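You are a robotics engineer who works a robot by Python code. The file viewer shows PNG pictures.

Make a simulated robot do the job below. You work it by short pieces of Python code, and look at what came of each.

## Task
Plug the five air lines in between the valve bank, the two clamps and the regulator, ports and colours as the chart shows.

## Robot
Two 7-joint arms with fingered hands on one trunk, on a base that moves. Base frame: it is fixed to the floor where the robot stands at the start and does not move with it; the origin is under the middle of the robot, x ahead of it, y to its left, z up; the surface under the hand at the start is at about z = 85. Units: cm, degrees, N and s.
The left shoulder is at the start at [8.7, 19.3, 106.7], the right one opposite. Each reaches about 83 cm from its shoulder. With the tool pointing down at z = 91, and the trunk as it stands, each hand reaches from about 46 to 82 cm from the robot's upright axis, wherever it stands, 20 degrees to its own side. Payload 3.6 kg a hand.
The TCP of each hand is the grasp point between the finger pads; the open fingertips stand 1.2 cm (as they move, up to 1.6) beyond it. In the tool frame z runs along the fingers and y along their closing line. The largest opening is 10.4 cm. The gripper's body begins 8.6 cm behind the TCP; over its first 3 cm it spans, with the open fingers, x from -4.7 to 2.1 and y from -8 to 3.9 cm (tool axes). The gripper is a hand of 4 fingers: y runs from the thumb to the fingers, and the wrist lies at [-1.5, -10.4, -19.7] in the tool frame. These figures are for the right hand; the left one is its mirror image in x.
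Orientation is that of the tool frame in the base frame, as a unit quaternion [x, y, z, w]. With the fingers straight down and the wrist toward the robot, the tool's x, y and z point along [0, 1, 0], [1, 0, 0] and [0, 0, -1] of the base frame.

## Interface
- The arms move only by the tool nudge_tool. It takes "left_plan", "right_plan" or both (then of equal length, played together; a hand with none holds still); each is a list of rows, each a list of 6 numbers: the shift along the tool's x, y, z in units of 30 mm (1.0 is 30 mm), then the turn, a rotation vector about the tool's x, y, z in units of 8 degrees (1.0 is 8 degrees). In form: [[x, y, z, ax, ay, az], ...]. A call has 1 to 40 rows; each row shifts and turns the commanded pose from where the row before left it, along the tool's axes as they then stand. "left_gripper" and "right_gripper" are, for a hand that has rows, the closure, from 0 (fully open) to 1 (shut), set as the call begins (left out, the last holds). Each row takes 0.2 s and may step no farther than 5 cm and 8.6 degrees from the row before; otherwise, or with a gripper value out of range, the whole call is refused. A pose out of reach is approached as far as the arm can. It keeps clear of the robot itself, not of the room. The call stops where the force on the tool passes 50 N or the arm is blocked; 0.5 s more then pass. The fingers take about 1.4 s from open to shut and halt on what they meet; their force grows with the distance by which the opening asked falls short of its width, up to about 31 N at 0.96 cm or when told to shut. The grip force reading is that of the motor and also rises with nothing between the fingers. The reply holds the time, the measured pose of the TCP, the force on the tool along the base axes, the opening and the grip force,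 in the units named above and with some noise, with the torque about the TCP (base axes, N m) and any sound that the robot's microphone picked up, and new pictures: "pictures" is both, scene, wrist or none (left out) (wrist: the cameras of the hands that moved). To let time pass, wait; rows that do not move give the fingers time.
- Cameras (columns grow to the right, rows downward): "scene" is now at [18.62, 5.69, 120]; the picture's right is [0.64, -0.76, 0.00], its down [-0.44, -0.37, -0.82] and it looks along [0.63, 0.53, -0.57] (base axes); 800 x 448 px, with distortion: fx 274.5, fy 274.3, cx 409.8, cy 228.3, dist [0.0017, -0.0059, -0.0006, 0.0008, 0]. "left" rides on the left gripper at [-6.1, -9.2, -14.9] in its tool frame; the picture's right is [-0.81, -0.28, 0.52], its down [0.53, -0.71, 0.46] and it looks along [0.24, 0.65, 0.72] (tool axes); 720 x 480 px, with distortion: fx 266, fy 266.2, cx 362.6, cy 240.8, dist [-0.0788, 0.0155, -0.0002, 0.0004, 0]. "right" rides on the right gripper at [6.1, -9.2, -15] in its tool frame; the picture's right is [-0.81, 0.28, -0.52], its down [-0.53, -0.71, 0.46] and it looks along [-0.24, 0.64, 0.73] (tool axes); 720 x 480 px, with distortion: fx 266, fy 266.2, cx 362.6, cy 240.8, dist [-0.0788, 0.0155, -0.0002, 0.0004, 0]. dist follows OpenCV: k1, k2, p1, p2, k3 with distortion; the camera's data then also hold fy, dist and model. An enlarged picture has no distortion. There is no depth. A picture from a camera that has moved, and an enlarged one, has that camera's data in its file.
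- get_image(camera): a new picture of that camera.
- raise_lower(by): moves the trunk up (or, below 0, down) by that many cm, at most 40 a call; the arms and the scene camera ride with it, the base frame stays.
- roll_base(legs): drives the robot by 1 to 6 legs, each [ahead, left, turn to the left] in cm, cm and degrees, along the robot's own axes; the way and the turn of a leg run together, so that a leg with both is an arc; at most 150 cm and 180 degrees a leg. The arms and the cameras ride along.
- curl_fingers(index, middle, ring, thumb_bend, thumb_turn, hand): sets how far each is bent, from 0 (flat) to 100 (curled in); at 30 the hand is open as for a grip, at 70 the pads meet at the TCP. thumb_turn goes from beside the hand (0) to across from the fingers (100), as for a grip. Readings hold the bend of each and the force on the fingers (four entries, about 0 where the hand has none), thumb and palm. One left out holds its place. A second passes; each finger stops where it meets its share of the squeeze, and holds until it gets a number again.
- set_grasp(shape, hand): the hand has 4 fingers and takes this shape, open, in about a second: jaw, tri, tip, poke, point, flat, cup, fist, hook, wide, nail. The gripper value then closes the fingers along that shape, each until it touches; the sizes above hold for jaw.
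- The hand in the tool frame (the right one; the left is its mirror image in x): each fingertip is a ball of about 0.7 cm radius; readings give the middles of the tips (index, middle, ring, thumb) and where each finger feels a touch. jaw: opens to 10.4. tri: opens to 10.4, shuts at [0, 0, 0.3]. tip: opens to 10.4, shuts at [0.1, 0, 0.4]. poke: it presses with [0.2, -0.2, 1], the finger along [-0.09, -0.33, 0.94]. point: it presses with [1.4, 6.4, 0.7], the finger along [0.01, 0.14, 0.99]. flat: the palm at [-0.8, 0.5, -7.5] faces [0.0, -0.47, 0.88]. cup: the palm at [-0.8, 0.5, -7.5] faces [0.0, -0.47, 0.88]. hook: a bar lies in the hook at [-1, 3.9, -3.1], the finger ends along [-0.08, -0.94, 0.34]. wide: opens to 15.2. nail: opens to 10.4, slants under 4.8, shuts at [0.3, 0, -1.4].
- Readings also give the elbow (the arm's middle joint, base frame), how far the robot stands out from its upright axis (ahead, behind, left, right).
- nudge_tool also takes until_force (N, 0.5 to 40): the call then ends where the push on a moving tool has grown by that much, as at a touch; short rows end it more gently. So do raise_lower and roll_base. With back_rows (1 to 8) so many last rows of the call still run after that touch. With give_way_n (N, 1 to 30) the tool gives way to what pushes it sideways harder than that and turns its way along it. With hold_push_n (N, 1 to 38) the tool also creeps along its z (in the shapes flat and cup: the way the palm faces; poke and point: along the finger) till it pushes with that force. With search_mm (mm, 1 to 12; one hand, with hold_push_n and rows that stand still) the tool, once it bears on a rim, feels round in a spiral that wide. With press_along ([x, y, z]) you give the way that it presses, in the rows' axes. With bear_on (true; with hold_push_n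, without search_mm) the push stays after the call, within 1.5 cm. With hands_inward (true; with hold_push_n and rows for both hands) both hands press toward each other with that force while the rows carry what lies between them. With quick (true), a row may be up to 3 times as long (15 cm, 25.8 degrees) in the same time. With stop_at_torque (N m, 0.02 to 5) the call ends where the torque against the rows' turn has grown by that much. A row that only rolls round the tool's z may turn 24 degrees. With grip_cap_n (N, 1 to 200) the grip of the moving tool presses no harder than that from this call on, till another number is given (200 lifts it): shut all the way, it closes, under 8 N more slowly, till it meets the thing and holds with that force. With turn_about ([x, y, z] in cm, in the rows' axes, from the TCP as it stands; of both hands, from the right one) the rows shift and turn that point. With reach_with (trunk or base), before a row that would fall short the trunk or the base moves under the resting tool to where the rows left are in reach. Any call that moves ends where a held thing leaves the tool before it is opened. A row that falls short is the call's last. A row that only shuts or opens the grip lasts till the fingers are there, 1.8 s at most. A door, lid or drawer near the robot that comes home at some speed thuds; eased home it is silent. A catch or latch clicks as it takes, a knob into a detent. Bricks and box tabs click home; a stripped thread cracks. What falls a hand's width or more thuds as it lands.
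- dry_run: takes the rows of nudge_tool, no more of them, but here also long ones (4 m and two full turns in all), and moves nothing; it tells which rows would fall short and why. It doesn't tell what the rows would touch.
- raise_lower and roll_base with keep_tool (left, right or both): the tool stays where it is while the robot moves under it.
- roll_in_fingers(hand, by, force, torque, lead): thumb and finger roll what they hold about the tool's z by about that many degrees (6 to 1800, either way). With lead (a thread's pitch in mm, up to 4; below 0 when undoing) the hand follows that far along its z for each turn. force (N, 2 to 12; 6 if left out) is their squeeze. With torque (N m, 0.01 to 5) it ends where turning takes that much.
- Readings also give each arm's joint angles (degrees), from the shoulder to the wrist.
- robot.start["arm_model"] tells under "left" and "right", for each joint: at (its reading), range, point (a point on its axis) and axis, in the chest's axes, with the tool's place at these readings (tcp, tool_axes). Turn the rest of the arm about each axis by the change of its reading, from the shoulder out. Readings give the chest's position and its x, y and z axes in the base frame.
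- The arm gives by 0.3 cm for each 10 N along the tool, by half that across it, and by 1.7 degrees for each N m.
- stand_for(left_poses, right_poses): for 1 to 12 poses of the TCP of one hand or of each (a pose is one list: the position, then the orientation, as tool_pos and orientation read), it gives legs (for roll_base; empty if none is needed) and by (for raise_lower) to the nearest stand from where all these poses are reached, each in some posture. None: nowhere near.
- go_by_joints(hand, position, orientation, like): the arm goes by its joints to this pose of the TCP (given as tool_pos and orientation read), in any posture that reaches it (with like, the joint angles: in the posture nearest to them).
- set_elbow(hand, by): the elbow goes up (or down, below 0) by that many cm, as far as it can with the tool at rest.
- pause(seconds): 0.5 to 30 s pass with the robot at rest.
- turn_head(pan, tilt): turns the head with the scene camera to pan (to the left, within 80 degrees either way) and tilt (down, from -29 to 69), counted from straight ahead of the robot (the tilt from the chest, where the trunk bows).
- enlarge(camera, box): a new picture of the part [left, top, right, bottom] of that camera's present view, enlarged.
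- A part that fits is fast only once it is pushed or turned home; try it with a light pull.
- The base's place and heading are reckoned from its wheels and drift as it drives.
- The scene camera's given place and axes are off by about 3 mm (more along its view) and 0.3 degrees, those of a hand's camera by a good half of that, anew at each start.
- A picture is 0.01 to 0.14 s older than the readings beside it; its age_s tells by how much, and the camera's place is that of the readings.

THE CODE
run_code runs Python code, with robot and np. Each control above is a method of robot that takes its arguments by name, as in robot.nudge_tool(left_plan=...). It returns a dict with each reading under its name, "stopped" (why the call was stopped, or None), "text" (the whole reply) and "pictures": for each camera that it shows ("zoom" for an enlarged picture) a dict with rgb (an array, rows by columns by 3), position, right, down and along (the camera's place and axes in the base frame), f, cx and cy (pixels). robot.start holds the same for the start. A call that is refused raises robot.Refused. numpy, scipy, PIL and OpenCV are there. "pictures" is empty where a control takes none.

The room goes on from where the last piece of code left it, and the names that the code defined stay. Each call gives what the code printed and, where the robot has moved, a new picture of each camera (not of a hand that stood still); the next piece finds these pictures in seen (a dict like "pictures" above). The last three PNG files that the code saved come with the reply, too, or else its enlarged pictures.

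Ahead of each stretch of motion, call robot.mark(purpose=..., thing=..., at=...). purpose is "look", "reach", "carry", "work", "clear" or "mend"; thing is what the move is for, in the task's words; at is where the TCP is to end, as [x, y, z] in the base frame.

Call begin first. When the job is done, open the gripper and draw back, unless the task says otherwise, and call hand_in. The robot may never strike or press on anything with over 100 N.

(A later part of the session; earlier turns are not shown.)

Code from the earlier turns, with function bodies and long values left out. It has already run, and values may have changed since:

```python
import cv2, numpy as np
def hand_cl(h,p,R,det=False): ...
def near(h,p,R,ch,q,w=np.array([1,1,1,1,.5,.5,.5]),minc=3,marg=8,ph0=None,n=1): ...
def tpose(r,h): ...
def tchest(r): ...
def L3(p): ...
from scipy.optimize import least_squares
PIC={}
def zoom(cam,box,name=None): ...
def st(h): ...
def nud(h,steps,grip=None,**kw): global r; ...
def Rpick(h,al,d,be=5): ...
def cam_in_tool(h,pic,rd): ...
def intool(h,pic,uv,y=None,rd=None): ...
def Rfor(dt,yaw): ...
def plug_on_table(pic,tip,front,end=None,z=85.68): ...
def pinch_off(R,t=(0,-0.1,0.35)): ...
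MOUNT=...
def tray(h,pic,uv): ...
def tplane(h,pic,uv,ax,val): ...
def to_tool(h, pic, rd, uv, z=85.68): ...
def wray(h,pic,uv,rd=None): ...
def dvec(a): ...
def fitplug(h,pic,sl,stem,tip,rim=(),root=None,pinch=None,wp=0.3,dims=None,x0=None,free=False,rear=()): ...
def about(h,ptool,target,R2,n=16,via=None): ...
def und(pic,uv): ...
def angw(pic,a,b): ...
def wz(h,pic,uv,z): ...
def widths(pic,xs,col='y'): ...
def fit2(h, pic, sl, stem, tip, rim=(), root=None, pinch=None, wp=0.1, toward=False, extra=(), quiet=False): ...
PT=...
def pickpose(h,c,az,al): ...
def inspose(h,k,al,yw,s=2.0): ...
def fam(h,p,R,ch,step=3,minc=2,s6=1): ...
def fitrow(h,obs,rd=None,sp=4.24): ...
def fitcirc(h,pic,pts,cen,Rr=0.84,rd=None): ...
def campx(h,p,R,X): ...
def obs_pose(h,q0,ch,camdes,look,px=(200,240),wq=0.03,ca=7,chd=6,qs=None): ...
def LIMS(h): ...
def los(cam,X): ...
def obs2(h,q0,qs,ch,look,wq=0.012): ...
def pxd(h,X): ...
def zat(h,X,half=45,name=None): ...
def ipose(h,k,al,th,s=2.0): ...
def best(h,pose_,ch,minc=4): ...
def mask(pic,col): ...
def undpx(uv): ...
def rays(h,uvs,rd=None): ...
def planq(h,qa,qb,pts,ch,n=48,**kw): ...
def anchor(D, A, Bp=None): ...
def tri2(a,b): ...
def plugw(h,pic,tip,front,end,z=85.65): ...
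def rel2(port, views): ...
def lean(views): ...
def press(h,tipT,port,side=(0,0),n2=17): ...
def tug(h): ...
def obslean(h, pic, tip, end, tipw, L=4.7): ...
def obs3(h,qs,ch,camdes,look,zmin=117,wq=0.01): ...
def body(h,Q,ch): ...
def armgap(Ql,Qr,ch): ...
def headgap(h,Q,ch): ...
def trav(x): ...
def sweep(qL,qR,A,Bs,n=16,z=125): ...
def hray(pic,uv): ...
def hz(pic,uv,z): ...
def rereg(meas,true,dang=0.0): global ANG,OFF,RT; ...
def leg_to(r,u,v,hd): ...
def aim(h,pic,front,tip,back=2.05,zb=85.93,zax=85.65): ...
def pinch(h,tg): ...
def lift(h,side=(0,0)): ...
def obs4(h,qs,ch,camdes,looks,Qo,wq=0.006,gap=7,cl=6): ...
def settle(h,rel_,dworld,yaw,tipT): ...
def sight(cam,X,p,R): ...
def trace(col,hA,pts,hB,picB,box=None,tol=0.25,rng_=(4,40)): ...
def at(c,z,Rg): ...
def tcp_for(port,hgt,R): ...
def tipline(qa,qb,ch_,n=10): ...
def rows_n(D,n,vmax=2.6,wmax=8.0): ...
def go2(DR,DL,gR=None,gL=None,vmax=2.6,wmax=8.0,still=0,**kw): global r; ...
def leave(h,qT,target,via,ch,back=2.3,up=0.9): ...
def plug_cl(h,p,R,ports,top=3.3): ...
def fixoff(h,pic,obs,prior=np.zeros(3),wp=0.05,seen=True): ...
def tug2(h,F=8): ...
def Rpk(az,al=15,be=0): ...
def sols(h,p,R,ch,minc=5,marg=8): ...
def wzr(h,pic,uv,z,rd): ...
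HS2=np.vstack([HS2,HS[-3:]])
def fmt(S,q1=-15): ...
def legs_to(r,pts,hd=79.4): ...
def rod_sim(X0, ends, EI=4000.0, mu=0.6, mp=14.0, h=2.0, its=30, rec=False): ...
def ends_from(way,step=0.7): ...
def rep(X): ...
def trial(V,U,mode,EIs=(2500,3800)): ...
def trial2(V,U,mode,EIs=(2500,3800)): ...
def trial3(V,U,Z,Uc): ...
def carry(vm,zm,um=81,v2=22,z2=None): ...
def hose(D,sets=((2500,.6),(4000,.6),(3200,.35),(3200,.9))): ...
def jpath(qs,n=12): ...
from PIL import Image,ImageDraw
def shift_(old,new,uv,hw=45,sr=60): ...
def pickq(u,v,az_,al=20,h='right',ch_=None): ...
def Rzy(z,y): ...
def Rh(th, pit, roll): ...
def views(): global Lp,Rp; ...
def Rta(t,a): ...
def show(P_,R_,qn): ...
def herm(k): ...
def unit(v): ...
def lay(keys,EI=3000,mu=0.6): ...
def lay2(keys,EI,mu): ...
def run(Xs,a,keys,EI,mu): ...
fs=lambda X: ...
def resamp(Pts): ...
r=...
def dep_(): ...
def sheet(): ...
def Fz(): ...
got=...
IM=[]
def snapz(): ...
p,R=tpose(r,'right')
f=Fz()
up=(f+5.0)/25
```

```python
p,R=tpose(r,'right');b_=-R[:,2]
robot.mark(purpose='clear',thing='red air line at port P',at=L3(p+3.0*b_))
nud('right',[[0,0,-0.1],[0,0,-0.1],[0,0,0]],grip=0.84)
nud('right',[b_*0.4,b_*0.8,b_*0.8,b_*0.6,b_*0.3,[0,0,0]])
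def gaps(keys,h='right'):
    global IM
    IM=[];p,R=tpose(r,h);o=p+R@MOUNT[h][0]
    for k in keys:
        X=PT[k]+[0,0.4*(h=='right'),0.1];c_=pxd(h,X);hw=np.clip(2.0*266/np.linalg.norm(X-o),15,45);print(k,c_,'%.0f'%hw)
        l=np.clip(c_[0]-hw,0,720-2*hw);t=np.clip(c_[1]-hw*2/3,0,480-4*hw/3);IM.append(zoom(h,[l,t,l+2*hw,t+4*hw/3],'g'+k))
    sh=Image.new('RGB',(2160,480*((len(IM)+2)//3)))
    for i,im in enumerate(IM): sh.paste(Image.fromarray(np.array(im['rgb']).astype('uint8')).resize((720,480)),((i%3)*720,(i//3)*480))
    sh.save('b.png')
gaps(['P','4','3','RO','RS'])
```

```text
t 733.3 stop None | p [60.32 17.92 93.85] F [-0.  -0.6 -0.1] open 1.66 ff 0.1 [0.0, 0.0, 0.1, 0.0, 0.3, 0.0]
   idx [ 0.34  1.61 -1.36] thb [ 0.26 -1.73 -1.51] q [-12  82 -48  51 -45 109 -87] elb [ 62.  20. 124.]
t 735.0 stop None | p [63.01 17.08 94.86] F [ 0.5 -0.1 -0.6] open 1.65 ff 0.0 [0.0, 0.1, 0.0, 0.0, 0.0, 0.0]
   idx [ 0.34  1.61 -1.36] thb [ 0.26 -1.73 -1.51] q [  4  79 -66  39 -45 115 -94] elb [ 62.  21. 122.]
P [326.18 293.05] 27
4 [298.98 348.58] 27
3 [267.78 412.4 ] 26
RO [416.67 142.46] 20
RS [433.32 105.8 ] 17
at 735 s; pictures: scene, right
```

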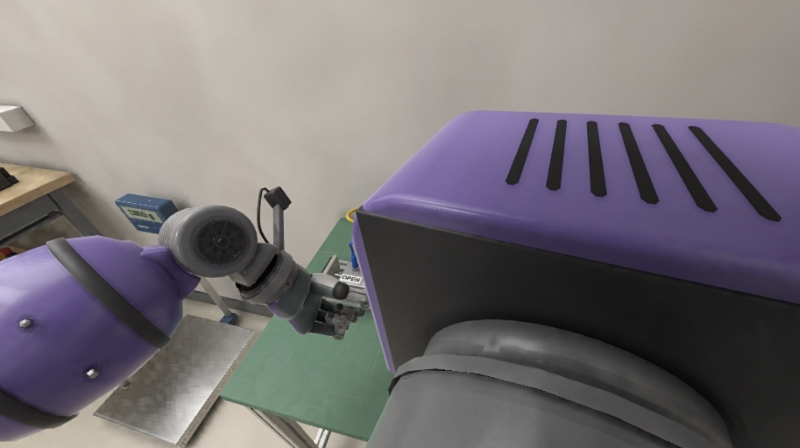

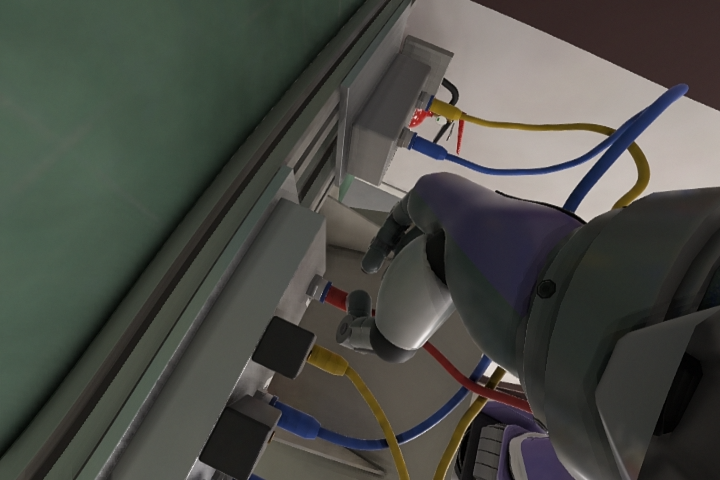

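View /workdir/runs/start0/b.png

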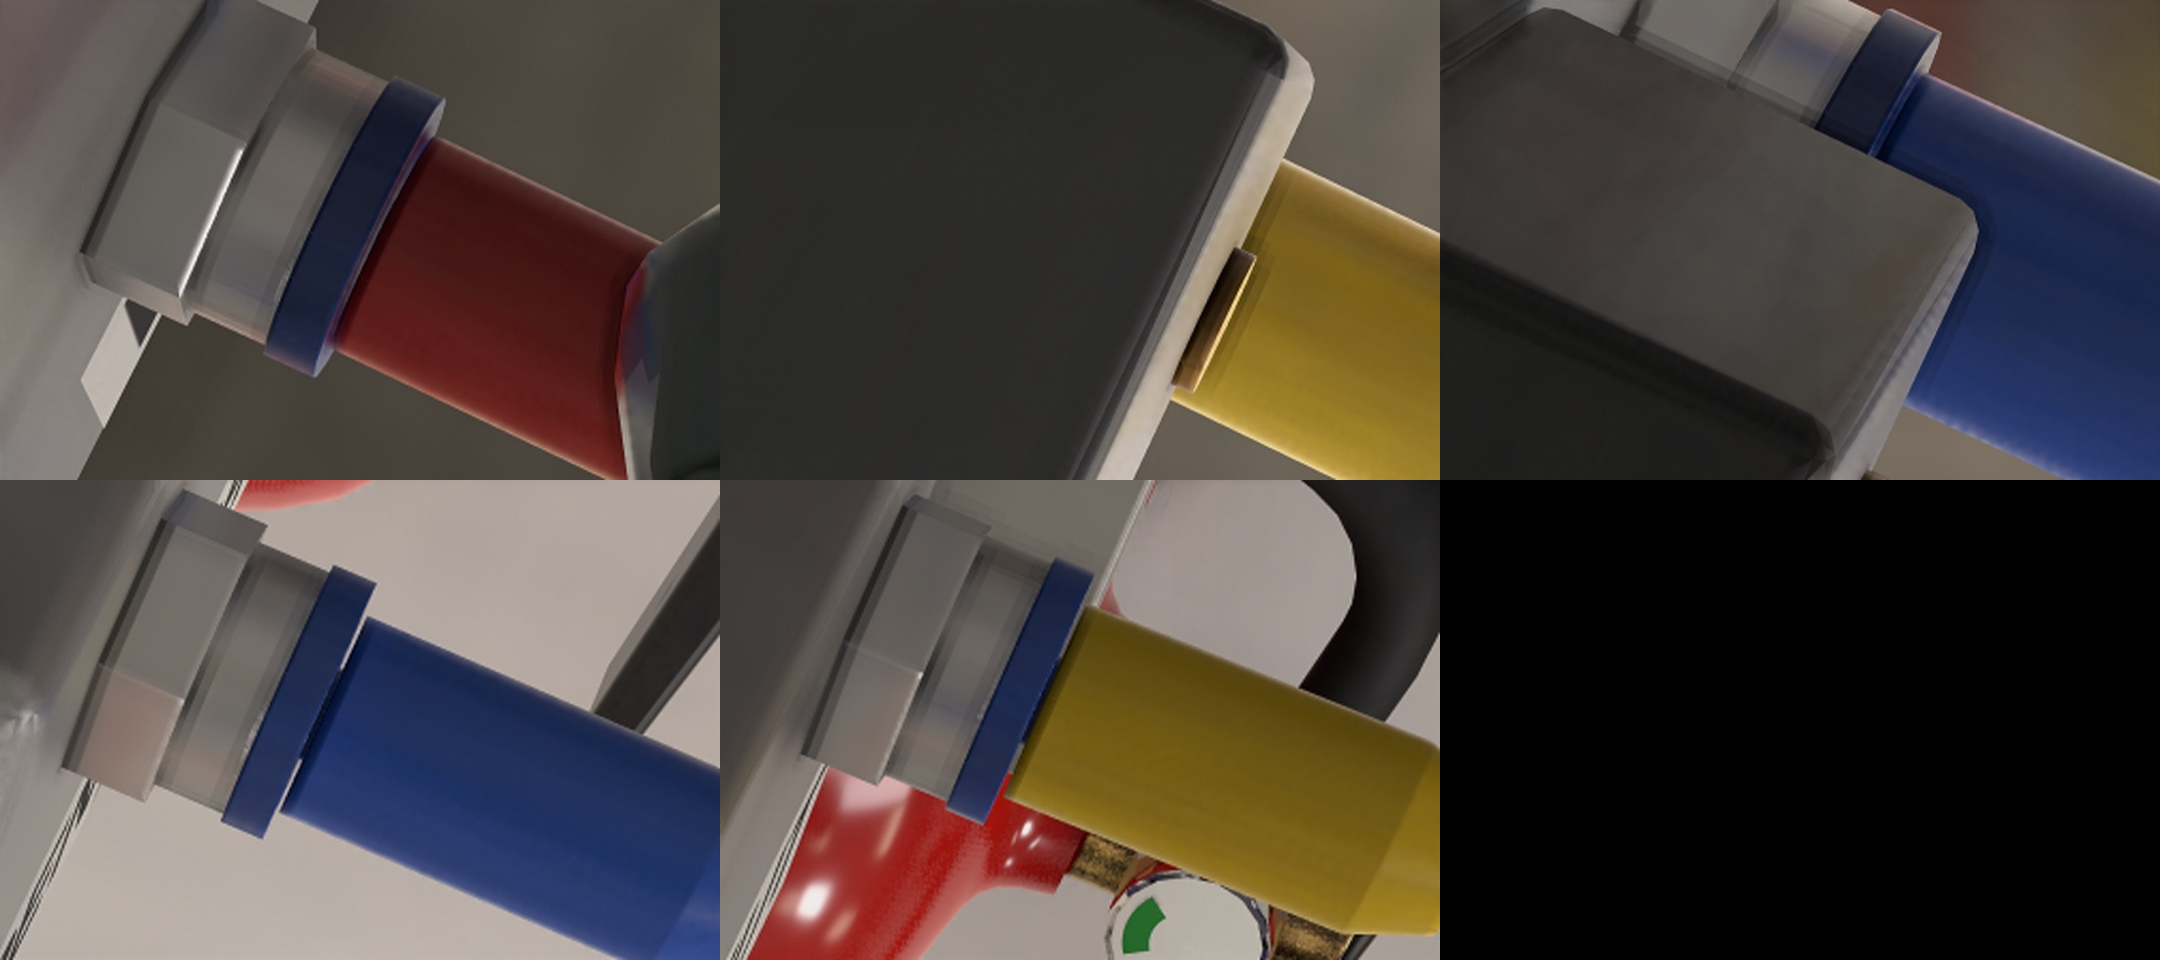

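```python
gaps(['P','4','3','2','1','LS','LO'],'left')
Image.open('b.png').resize((1800,1200)).save('a.png')
```

```text
P [521.31 299.52] 15
4 [516.87 280.74] 15
3 [511.97 259.97] 15
2 [506.3 237.2] 15
1 [499.9  212.25] 15
LS [483.15  91.35] 15
LO [467.42  35.13] 15
at 735 s; pictures: a.png
```

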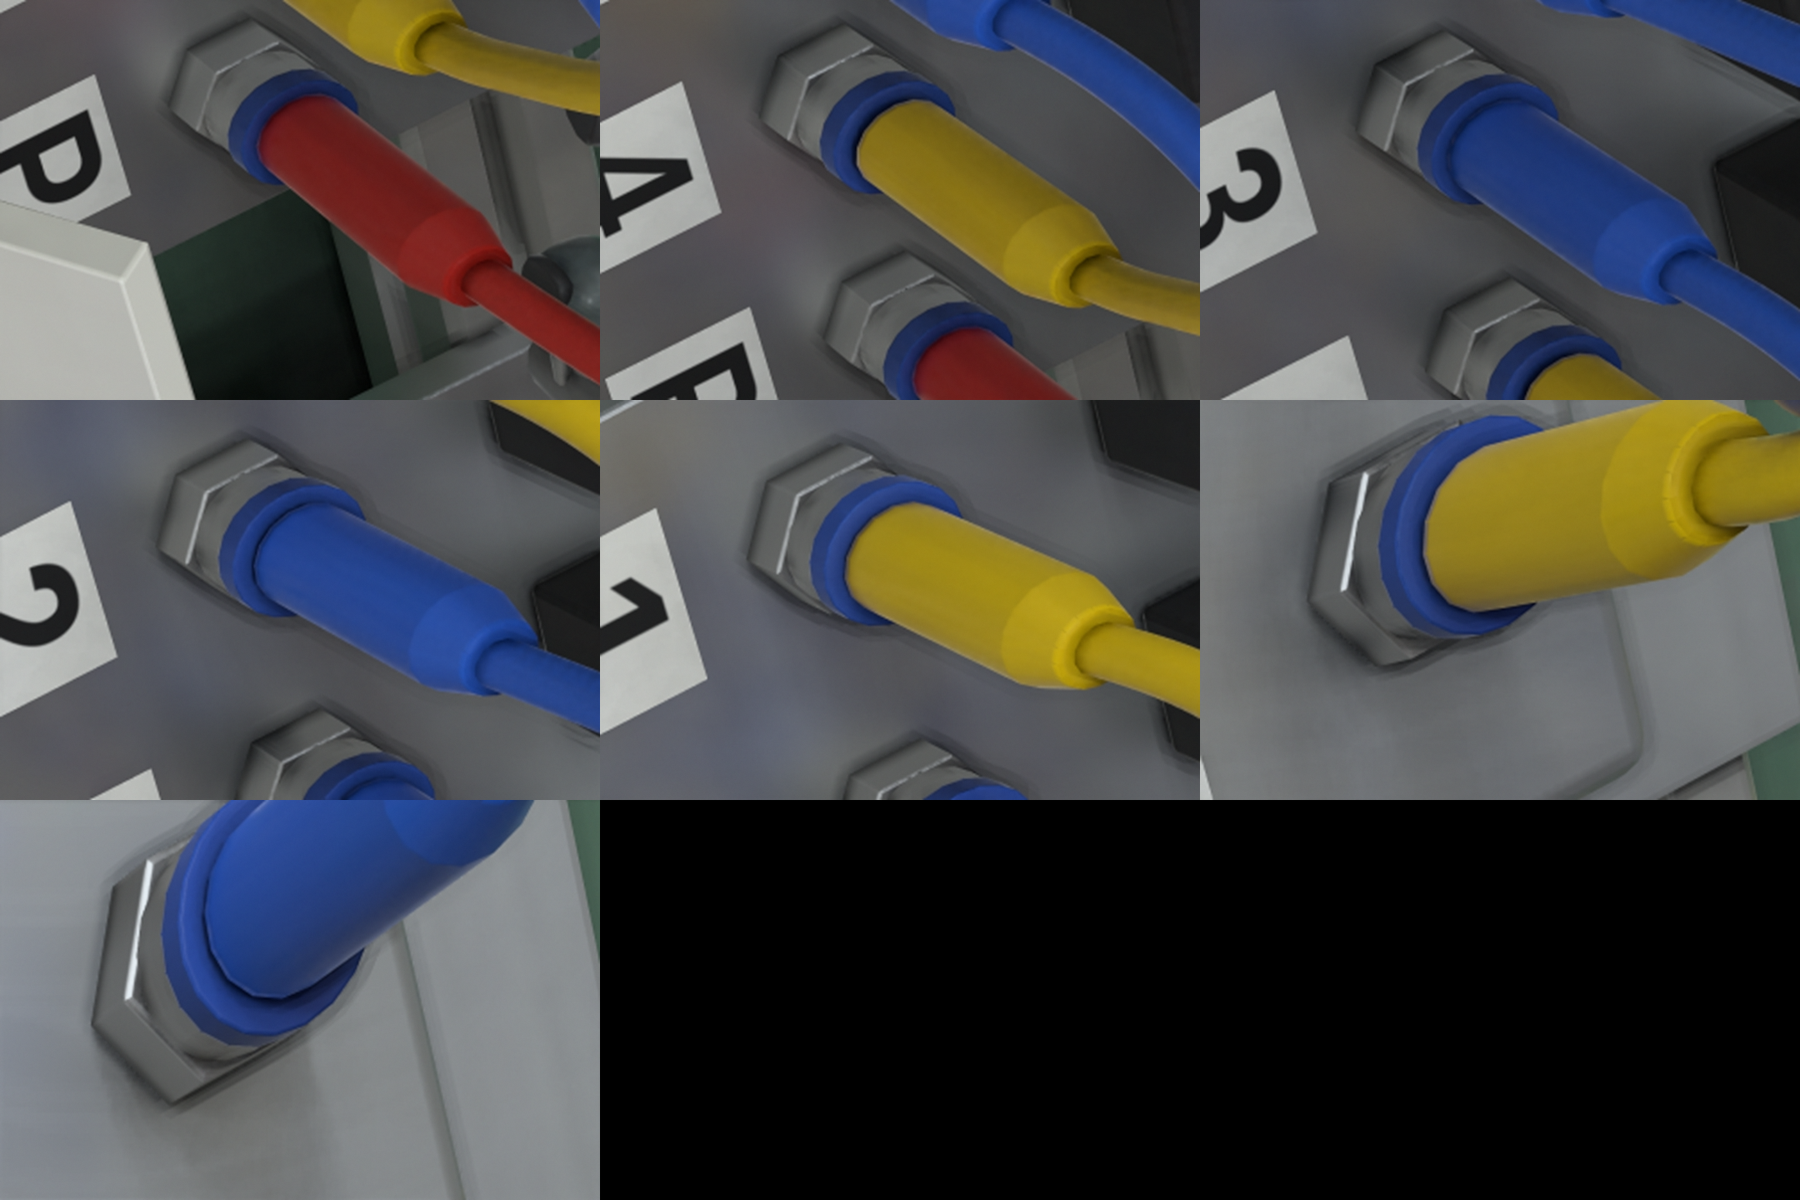

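```python
from scipy.ndimage import map_coordinates,gaussian_filter1d
def proj(h,pic,X):
    # pixel of a table point in a zoom picture, by inverting wray
    f=lambda uv:np.cross(wray(h,pic,uv)[1],unit(X-wray(h,pic,uv)[0]))
    return least_squares(f,[360,240.],x_scale=100,xtol=1e-12,ftol=1e-14,gtol=1e-14).x
CEN={'P':(300,132),'4':(896-600,138),'3':(1497-1200,146),'2':(299,555-400),'1':(896-600,557-400),'LS':(1484-1200,522-400),'LO':(275,915-800)}
strips=[]
for k,cn in CEN.items():
    pic=PIC['g'+k];im=np.array(pic['rgb']).astype(float);cn=np.array(cn)*1.2
    o,w=wray('left',pic,cn);X=o+w*(PT[k][2]-o[2])/w[2];hd_=unit([o[0]-X[0],o[1]-X[1],0]);sd=np.array([-hd_[1],hd_[0],0])
    zs=np.linspace(-0.9,0.5,281);rows=[]
    for s in np.linspace(-0.3,0.3,61):
        a,b=[proj('left',pic,X+hd_*0.64+sd*s+[0,0,z]) for z in(-0.9,0.5)];uv=a+(b-a)*np.linspace(0,1,281)[:,None]
        rows.append(np.stack([map_coordinates(im[...,c],[uv[:,1],uv[:,0]],order=1) for c in range(3)],1))
    S=np.array(rows);strips.append(S);pr=S[26:35].mean(0);g=gaussian_filter1d(pr,2,axis=0,order=1)
    bl=g[:,2]-g[:,0];i0=np.argmax(bl[:170]);mag=np.linalg.norm(g,axis=1)
    pk_=[(round(zs[i],2),round(mag[i],1)) for i in range(1,280) if mag[i]>mag[i-1] and mag[i]>=mag[i+1] and mag[i]>1.5]
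    tan=np.hypot(*(o-X)[:2])/(o-X)[2];print(k,'collet foot %.3f'%zs[i0],'0.2/tan %.3f'%(0.2/tan),[(float(a),float(b)) for a,b in pk_])
Image.fromarray(np.vstack(strips).astype('uint8')).resize((281*4,61*7*2)).save('a.png')
```

```text
P collet foot -0.435 0.2/tan 0.157 [(-0.89, 2.4), (-0.44, 10.0), (-0.17, 1.8), (-0.12, 1.9), (0.03, 5.0), (0.08, 3.1)]
4 collet foot -0.475 0.2/tan 0.173 [(-0.78, 1.9), (-0.48, 9.1), (-0.2, 3.2), (-0.03, 2.8), (0.01, 3.1), (0.12, 13.3)]
3 collet foot -0.525 0.2/tan 0.192 [(-0.84, 1.9), (-0.53, 7.9), (-0.25, 3.7), (-0.2, 2.0), (-0.07, 2.9), (0.05, 3.5)]
2 collet foot -0.535 0.2/tan 0.215 [(-0.54, 7.7), (-0.26, 4.1), (-0.21, 1.8), (0.01, 5.5), (0.06, 7.7), (0.13, 3.8)]
1 collet foot -0.585 0.2/tan 0.242 [(-0.58, 6.7), (-0.31, 4.0), (-0.02, 5.8), (0.03, 8.8)]
LS collet foot -0.615 0.2/tan 0.322 [(-0.61, 6.3), (-0.36, 3.2), (-0.08, 2.2), (0.04, 4.7), (0.09, 11.6), (0.15, 6.2)]
LO collet foot -0.575 0.2/tan 0.327 [(-0.88, 1.8), (-0.57, 8.1), (-0.31, 4.8), (-0.27, 2.4), (-0.22, 1.7), (0.05, 6.2), (0.12, 11.8), (0.17, 2.3)]
at 735 s; pictures: a.png
```

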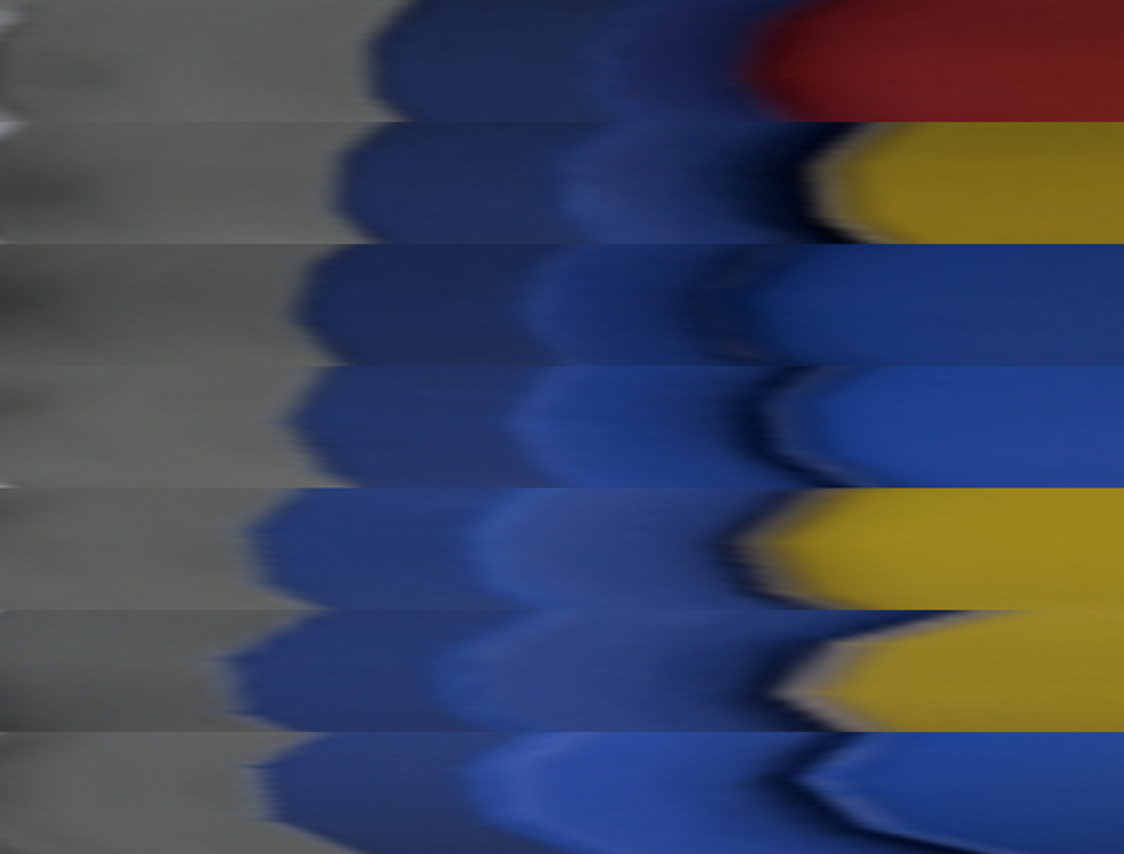

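```python
p,R=tpose(r,'right');q0=np.array(r['right_joint angles']);ch=tchest(r);print(R,q0)
P4=PT['4']+[0.05,0.45,0]
for th,pit in[(-10,28),(-5,30),(0,30),(0,35),(-10,33)]:
    R4=Rh(th,pit,0);pp=P4+[0,0,1.9]-R4@np.array([0.1,0.05,0.35])
    o=[]
    for x in(pp,pp-[0,0,0.7],pp-2.6*R4[:,2],pp-5.5*R4[:,2]+[0,-1.5,0]):
        q=near('right',x,R4,ch,q0,marg=3);o.append((None if q is None else np.round(q[[0,1,2,3,5]]).astype(int).tolist(),round(float(hand_cl('right',x,R4)),1)))
    print(th,pit,np.round(pp,1),o)
```

```text
[[ 0.32 -0.29 -0.9 ]
 [-0.03 -0.95  0.3 ]
 [-0.95 -0.06 -0.31]] [  3.7  79.3 -65.9  38.9 -45.2 114.9 -94.3]
-10 28 [61.9 22.  94.8] [([7, 89, -62, 63, 105], 1.1), ([8, 87, -62, 61, 105], 0.4), ([10, 88, -62, 56, 110], 2.4), ([49, 86, -106, 47, 112], 2.5)]
-5 30 [61.9 22.  94.8] [([9, 90, -62, 68, 102], 1.2), ([10, 89, -62, 66, 103], 0.6), ([10, 90, -60, 62, 107], 2.5), ([10, 89, -60, 54, 111], 3.6)]
0 30 [61.9 22.1 94.8] [([10, 90, -60, 70, 103], 1.3), ([10, 89, -60, 69, 103], 0.7), ([11, 89, -58, 64, 108], 2.5), ([12, 89, -58, 57, 111], 4.0)]
0 35 [61.8 22.1 94.8] [([8, 94, -60, 76, 97], 1.6), ([8, 93, -60, 75, 97], 0.9), ([10, 94, -60, 71, 101], 2.9), ([10, 95, -60, 66, 104], 4.6)]
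-10 33 [61.8 22.  94.8] [([7, 93, -63, 69, 98], 1.4), ([7, 92, -63, 68, 99], 0.7), ([7, 93, -62, 64, 103], 2.8), ([7, 92, -63, 57, 106], 3.7)]
at 735 s; pictures: none, as the robot has not moved
```

```python
import inspect
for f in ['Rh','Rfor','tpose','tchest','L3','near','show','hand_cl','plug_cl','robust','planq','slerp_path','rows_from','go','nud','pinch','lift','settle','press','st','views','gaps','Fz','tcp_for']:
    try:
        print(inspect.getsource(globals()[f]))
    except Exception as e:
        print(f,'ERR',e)
print(PT)
st(r) if 'st' in globals() else None
```

```text
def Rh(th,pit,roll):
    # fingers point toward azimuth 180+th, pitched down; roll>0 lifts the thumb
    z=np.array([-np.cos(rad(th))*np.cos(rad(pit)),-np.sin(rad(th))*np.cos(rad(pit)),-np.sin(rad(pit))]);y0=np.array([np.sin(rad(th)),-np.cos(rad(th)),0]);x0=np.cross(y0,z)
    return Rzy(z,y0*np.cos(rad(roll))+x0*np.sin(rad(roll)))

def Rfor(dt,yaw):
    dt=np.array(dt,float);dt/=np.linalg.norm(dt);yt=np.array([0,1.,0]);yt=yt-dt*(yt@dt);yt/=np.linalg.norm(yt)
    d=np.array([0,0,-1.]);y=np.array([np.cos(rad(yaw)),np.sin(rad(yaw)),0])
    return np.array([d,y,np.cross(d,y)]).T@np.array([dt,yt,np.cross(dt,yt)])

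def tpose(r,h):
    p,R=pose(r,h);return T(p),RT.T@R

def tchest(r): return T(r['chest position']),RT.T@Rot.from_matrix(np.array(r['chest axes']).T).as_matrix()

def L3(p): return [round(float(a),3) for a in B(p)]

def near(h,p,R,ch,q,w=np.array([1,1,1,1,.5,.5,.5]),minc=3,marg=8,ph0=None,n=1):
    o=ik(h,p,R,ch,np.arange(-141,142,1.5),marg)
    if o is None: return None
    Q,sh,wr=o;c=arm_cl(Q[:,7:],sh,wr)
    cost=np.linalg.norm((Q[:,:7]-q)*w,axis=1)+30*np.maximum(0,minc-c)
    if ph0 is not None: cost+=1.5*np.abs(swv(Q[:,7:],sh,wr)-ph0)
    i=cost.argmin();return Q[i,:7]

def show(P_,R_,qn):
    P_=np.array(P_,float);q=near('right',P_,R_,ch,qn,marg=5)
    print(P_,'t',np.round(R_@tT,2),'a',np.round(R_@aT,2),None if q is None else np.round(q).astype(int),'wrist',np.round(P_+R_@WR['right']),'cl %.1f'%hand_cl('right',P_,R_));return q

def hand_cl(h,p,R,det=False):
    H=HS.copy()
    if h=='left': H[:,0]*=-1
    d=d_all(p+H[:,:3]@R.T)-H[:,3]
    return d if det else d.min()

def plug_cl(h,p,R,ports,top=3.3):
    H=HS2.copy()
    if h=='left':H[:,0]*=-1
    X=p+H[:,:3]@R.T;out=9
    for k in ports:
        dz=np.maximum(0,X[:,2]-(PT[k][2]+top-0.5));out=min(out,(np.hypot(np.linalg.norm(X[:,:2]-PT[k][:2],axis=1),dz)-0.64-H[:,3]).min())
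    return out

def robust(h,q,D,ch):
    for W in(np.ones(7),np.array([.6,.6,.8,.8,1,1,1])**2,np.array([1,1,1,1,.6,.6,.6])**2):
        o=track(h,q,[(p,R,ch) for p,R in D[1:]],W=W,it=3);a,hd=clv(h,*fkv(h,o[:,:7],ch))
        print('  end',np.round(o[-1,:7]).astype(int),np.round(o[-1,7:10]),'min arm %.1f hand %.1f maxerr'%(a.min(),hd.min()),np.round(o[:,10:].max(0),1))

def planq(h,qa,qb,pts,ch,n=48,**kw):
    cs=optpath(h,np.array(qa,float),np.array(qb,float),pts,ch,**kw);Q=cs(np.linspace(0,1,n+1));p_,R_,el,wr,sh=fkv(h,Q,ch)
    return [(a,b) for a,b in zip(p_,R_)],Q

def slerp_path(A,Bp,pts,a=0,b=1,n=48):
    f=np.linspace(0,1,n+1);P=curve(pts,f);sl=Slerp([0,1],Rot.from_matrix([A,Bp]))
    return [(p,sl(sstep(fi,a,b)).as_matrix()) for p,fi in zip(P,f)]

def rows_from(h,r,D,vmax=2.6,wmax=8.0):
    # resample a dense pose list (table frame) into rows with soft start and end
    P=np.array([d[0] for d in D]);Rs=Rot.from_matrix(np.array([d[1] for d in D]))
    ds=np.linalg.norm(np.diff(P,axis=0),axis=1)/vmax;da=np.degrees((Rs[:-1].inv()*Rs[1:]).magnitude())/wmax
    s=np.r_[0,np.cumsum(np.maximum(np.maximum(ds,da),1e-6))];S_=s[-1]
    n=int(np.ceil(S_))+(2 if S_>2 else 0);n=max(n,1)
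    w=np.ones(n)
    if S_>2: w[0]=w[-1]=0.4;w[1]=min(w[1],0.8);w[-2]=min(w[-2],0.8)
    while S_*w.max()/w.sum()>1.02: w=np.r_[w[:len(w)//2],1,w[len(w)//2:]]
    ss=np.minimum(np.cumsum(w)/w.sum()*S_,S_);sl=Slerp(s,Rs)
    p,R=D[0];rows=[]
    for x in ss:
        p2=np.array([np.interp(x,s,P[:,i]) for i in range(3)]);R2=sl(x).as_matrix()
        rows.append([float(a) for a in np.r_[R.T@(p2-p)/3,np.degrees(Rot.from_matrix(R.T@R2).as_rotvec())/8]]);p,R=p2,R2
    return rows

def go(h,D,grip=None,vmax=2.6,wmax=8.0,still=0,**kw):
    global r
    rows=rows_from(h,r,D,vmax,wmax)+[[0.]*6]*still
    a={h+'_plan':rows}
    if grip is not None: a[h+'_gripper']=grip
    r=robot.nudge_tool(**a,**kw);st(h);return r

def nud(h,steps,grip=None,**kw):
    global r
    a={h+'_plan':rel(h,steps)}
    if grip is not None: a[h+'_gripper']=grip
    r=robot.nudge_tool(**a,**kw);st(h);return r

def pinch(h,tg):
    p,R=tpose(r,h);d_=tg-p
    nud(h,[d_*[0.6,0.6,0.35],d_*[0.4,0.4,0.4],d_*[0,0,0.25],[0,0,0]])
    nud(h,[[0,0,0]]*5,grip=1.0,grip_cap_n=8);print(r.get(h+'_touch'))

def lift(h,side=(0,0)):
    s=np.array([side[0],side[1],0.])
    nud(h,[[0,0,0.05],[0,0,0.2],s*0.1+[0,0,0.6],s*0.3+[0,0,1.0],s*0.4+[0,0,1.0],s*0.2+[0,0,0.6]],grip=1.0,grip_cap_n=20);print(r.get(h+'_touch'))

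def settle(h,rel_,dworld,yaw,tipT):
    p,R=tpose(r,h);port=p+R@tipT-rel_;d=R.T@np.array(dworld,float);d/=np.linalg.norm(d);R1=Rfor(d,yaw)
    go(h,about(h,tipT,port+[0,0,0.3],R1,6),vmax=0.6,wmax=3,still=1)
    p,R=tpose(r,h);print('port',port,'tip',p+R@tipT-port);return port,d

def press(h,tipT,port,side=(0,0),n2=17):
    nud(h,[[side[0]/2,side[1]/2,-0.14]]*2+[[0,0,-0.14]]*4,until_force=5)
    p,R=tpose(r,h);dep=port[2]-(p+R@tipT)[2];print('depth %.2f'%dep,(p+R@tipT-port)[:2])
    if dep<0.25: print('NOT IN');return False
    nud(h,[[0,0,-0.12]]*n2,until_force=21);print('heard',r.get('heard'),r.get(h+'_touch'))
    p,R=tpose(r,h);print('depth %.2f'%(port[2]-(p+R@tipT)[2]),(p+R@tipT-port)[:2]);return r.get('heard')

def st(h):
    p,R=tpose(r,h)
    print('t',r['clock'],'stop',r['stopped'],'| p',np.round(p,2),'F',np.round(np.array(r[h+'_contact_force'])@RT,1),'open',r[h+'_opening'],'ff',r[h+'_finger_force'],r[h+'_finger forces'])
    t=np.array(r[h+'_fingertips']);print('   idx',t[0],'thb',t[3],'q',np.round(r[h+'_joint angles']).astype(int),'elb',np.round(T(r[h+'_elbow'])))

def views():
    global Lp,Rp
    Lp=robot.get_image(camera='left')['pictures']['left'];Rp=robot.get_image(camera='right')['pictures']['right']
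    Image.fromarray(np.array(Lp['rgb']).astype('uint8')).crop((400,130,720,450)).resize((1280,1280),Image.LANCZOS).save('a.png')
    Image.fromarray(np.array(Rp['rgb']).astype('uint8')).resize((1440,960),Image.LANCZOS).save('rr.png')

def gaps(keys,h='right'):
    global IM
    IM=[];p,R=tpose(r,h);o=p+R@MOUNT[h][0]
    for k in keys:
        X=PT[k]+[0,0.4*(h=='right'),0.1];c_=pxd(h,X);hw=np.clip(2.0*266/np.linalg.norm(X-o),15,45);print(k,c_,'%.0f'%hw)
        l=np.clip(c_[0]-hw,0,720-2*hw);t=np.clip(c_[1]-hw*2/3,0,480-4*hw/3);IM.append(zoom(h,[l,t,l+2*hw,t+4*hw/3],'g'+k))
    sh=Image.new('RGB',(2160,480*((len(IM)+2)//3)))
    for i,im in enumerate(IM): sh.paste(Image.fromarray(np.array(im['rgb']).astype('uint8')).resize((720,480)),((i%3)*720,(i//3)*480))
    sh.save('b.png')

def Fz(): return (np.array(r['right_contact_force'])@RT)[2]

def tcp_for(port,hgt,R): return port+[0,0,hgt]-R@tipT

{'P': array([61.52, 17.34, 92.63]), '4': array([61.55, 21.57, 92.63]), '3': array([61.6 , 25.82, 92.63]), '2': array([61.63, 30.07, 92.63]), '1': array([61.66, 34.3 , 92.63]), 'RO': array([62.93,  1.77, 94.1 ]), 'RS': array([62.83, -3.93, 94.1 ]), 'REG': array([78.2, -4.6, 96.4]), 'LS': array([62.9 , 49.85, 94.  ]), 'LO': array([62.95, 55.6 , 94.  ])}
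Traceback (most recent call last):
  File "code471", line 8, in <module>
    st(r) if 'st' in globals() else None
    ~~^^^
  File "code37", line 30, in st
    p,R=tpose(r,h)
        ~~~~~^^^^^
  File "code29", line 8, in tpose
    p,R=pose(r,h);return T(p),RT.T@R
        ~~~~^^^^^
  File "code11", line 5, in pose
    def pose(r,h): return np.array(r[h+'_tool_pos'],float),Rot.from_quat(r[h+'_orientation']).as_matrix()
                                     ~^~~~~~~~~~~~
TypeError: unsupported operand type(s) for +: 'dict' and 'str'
at 735 s; pictures: none, as the robot has not moved
```

```python
st('right');st('left')
views()
sc=robot.get_image(camera='scene')['pictures']['scene']
Image.fromarray(np.array(sc['rgb']).astype('uint8')).resize((1600,896),Image.LANCZOS).save('sc.png')
```

```text
t 735.0 stop None | p [63.01 17.08 94.86] F [ 0.5 -0.1 -0.6] open 1.65 ff 0.0 [0.0, 0.1, 0.0, 0.0, 0.0, 0.0]
   idx [ 0.34  1.61 -1.36] thb [ 0.26 -1.73 -1.51] q [  4  79 -66  39 -45 115 -94] elb [ 62.  21. 122.]
t 735.0 stop None | p [ 42.49  43.64 108.64] F [0.  0.2 0.5] open 2.08 ff 0.1 [0.1, 0.1, 0.0, 0.0, 0.0, 0.0]
   idx [-0.32  1.72 -1.41] thb [-0.21 -1.81 -1.54] q [ 90  -8 -90  88 -76  71 -68] elb [  8.  63. 126.]
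at 735 s; pictures: a.png, rr.png, sc.png
```

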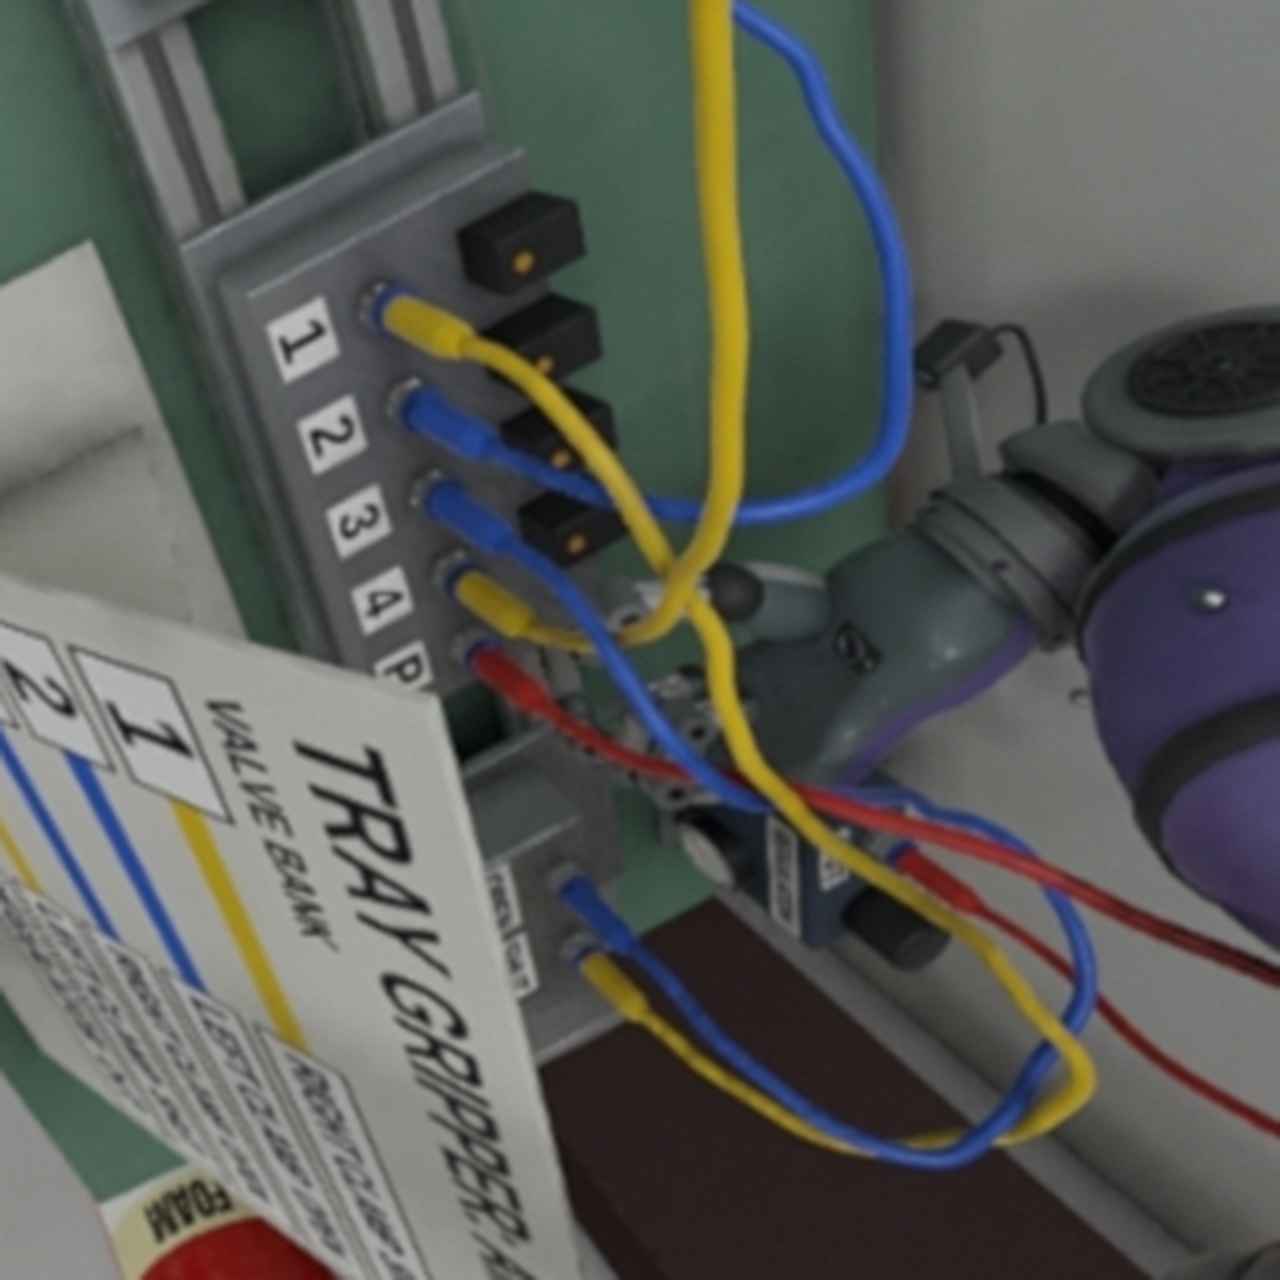

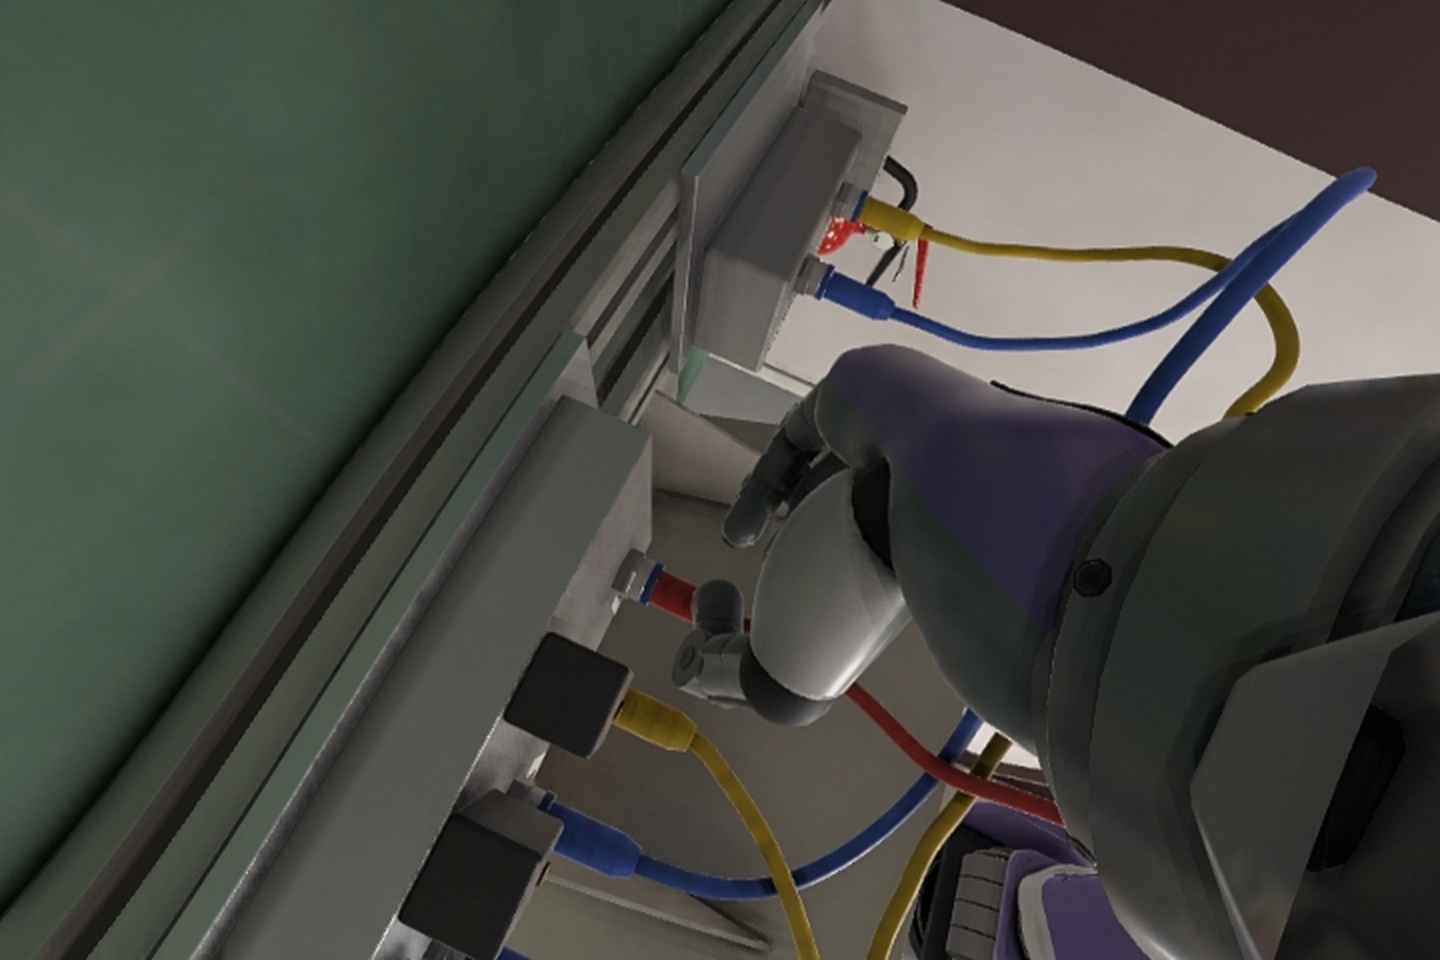

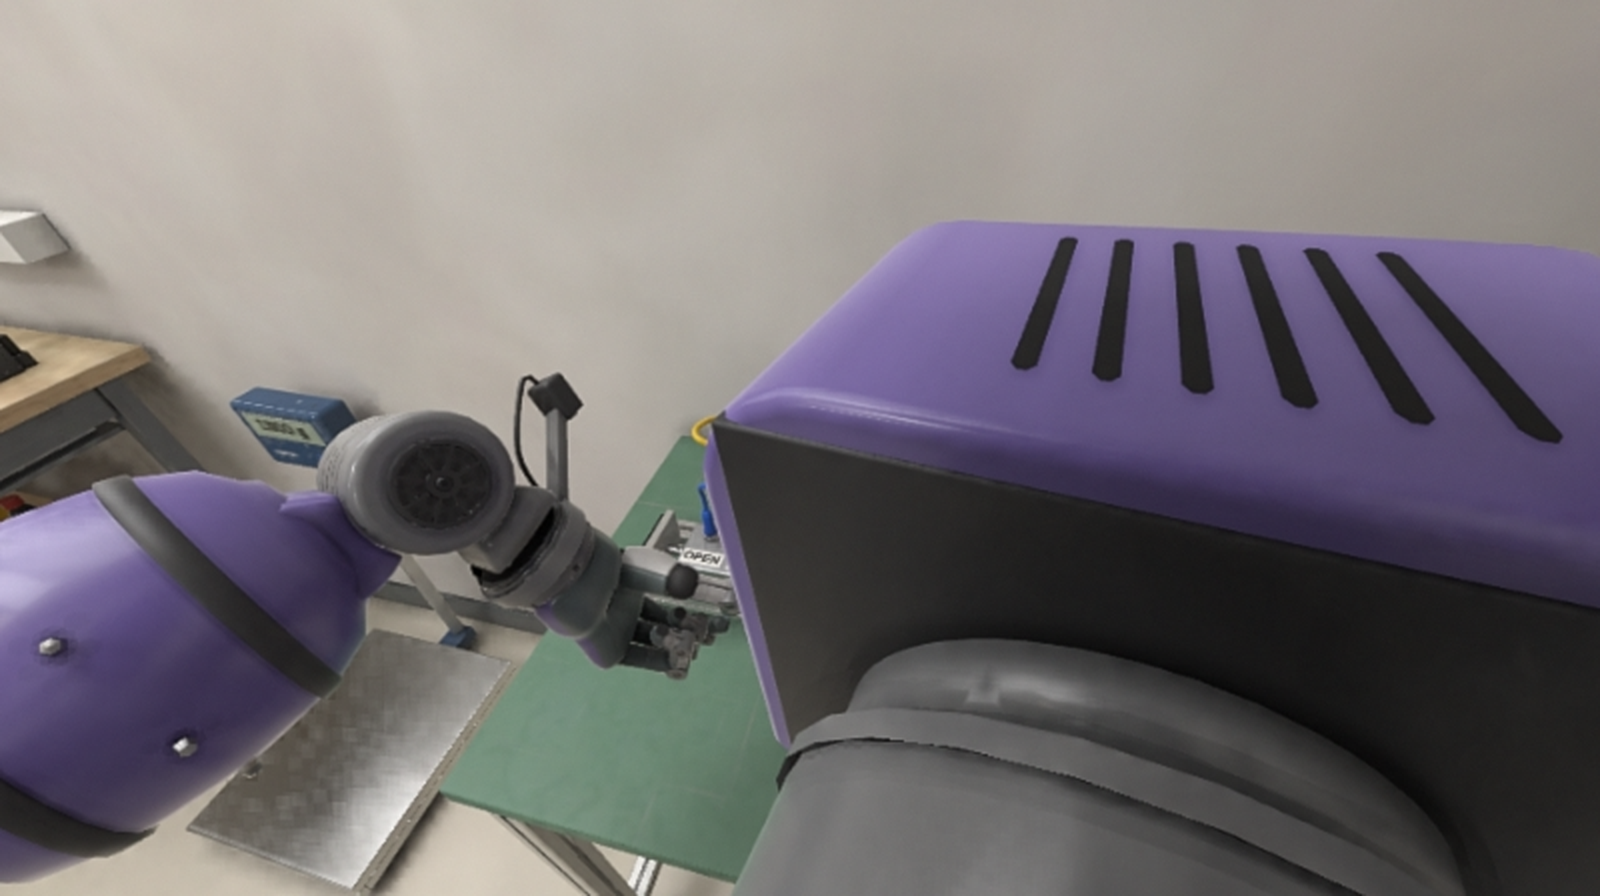

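```python
ch=tchest(r)
p0,R0=tpose(r,'right');q0=np.array(r['right_joint angles'])
print(p0,np.round(R0,2))
print(np.round(HS2,1))
P4=PT['4']+[0.05,0.45,0]
for th,pit,ro in [(0,30,0),(-5,32,0),(0,35,0),(0,25,0),(5,30,0)]:
    Rr=Rh(th,pit,ro);pp=P4+[0,0,2.0]-Rr@np.array([0.1,0,0.35])
    print(th,pit,ro,'plugcl %.2f'%plug_cl('right',pp,Rr,['P','3']));show(pp,Rr,q0);show(pp-2.6*Rr[:,2],Rr,q0);show([66.5,19,97.3],Rr,q0)
```

```text
[63.01 17.08 94.86] [[ 0.32 -0.29 -0.9 ]
 [-0.03 -0.95  0.3 ]
 [-0.95 -0.06 -0.31]]
[[  6.2 -10.1 -16.    1.7]
 [  6.4 -11.5 -18.    0.8]
 [  3.5  -8.3 -15.2   0.8]
 [ -1.5 -10.4 -19.7   4.6]
 [ -1.5  -6.6 -14.6   3.9]
 [ -0.9  -3.8 -11.8   3.2]
 [ -0.7  -0.5  -9.5   2.8]
 [ -0.7   2.   -8.    2.3]
 [  0.6  -3.   -7.3   1.8]
 [  0.4  -3.9  -5.    1.2]
 [  0.2  -4.   -2.5   1. ]
 [  0.4   4.2  -4.    1. ]
 [  0.4   2.6  -2.1   0.8]
 [ -2.6   3.2  -4.3   1. ]
 [ -2.6   0.   -4.5   1. ]
 [ -0.9   3.4  -3.6   1. ]
 [ -0.9   0.3  -3.7   0.9]
 [  0.3  -1.3  -1.5   0.6]
 [  0.3  -2.4  -1.9   0.7]
 [  0.3  -3.3  -2.1   0.8]
 [  0.3   0.9  -1.3   0.6]
 [  0.3   3.1  -1.9   0.8]
 [ -3.    2.6  -6.6   0.8]
 [ -3.7   2.9  -9.    1. ]
 [ -3.7   0.  -10.5   1. ]]
0 30 0 plugcl 0.80
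Traceback (most recent call last):
  File "code473", line 8, in <module>
    print(th,pit,ro,'plugcl %.2f'%plug_cl('right',pp,Rr,['P','3']));show(pp,Rr,q0);show(pp-2.6*Rr[:,2],Rr,q0);show([66.5,19,97.3],Rr,q0)
                                                                    ~~~~^^^^^^^^^^
  File "code431", line 7, in show
    P_=np.array(P_,float);q=near('right',P_,R_,ch,qn,marg=5)
                            ~~~~^^^^^^^^^^^^^^^^^^^^^^^^^^^^
  File "code25", line 5, in near
    o=ik(h,p,R,ch,np.arange(-141,142,1.5),marg)
  File "code13", line 41, in ik
    M=np.swapaxes(Rf,1,2)@Rt@R0[h].T
                             ~~^^^
IndexError: only integers, slices (`:`), ellipsis (`...`), numpy.newaxis (`None`) and integer or boolean arrays are valid indices
at 735 s; pictures: none, as the robot has not moved
```

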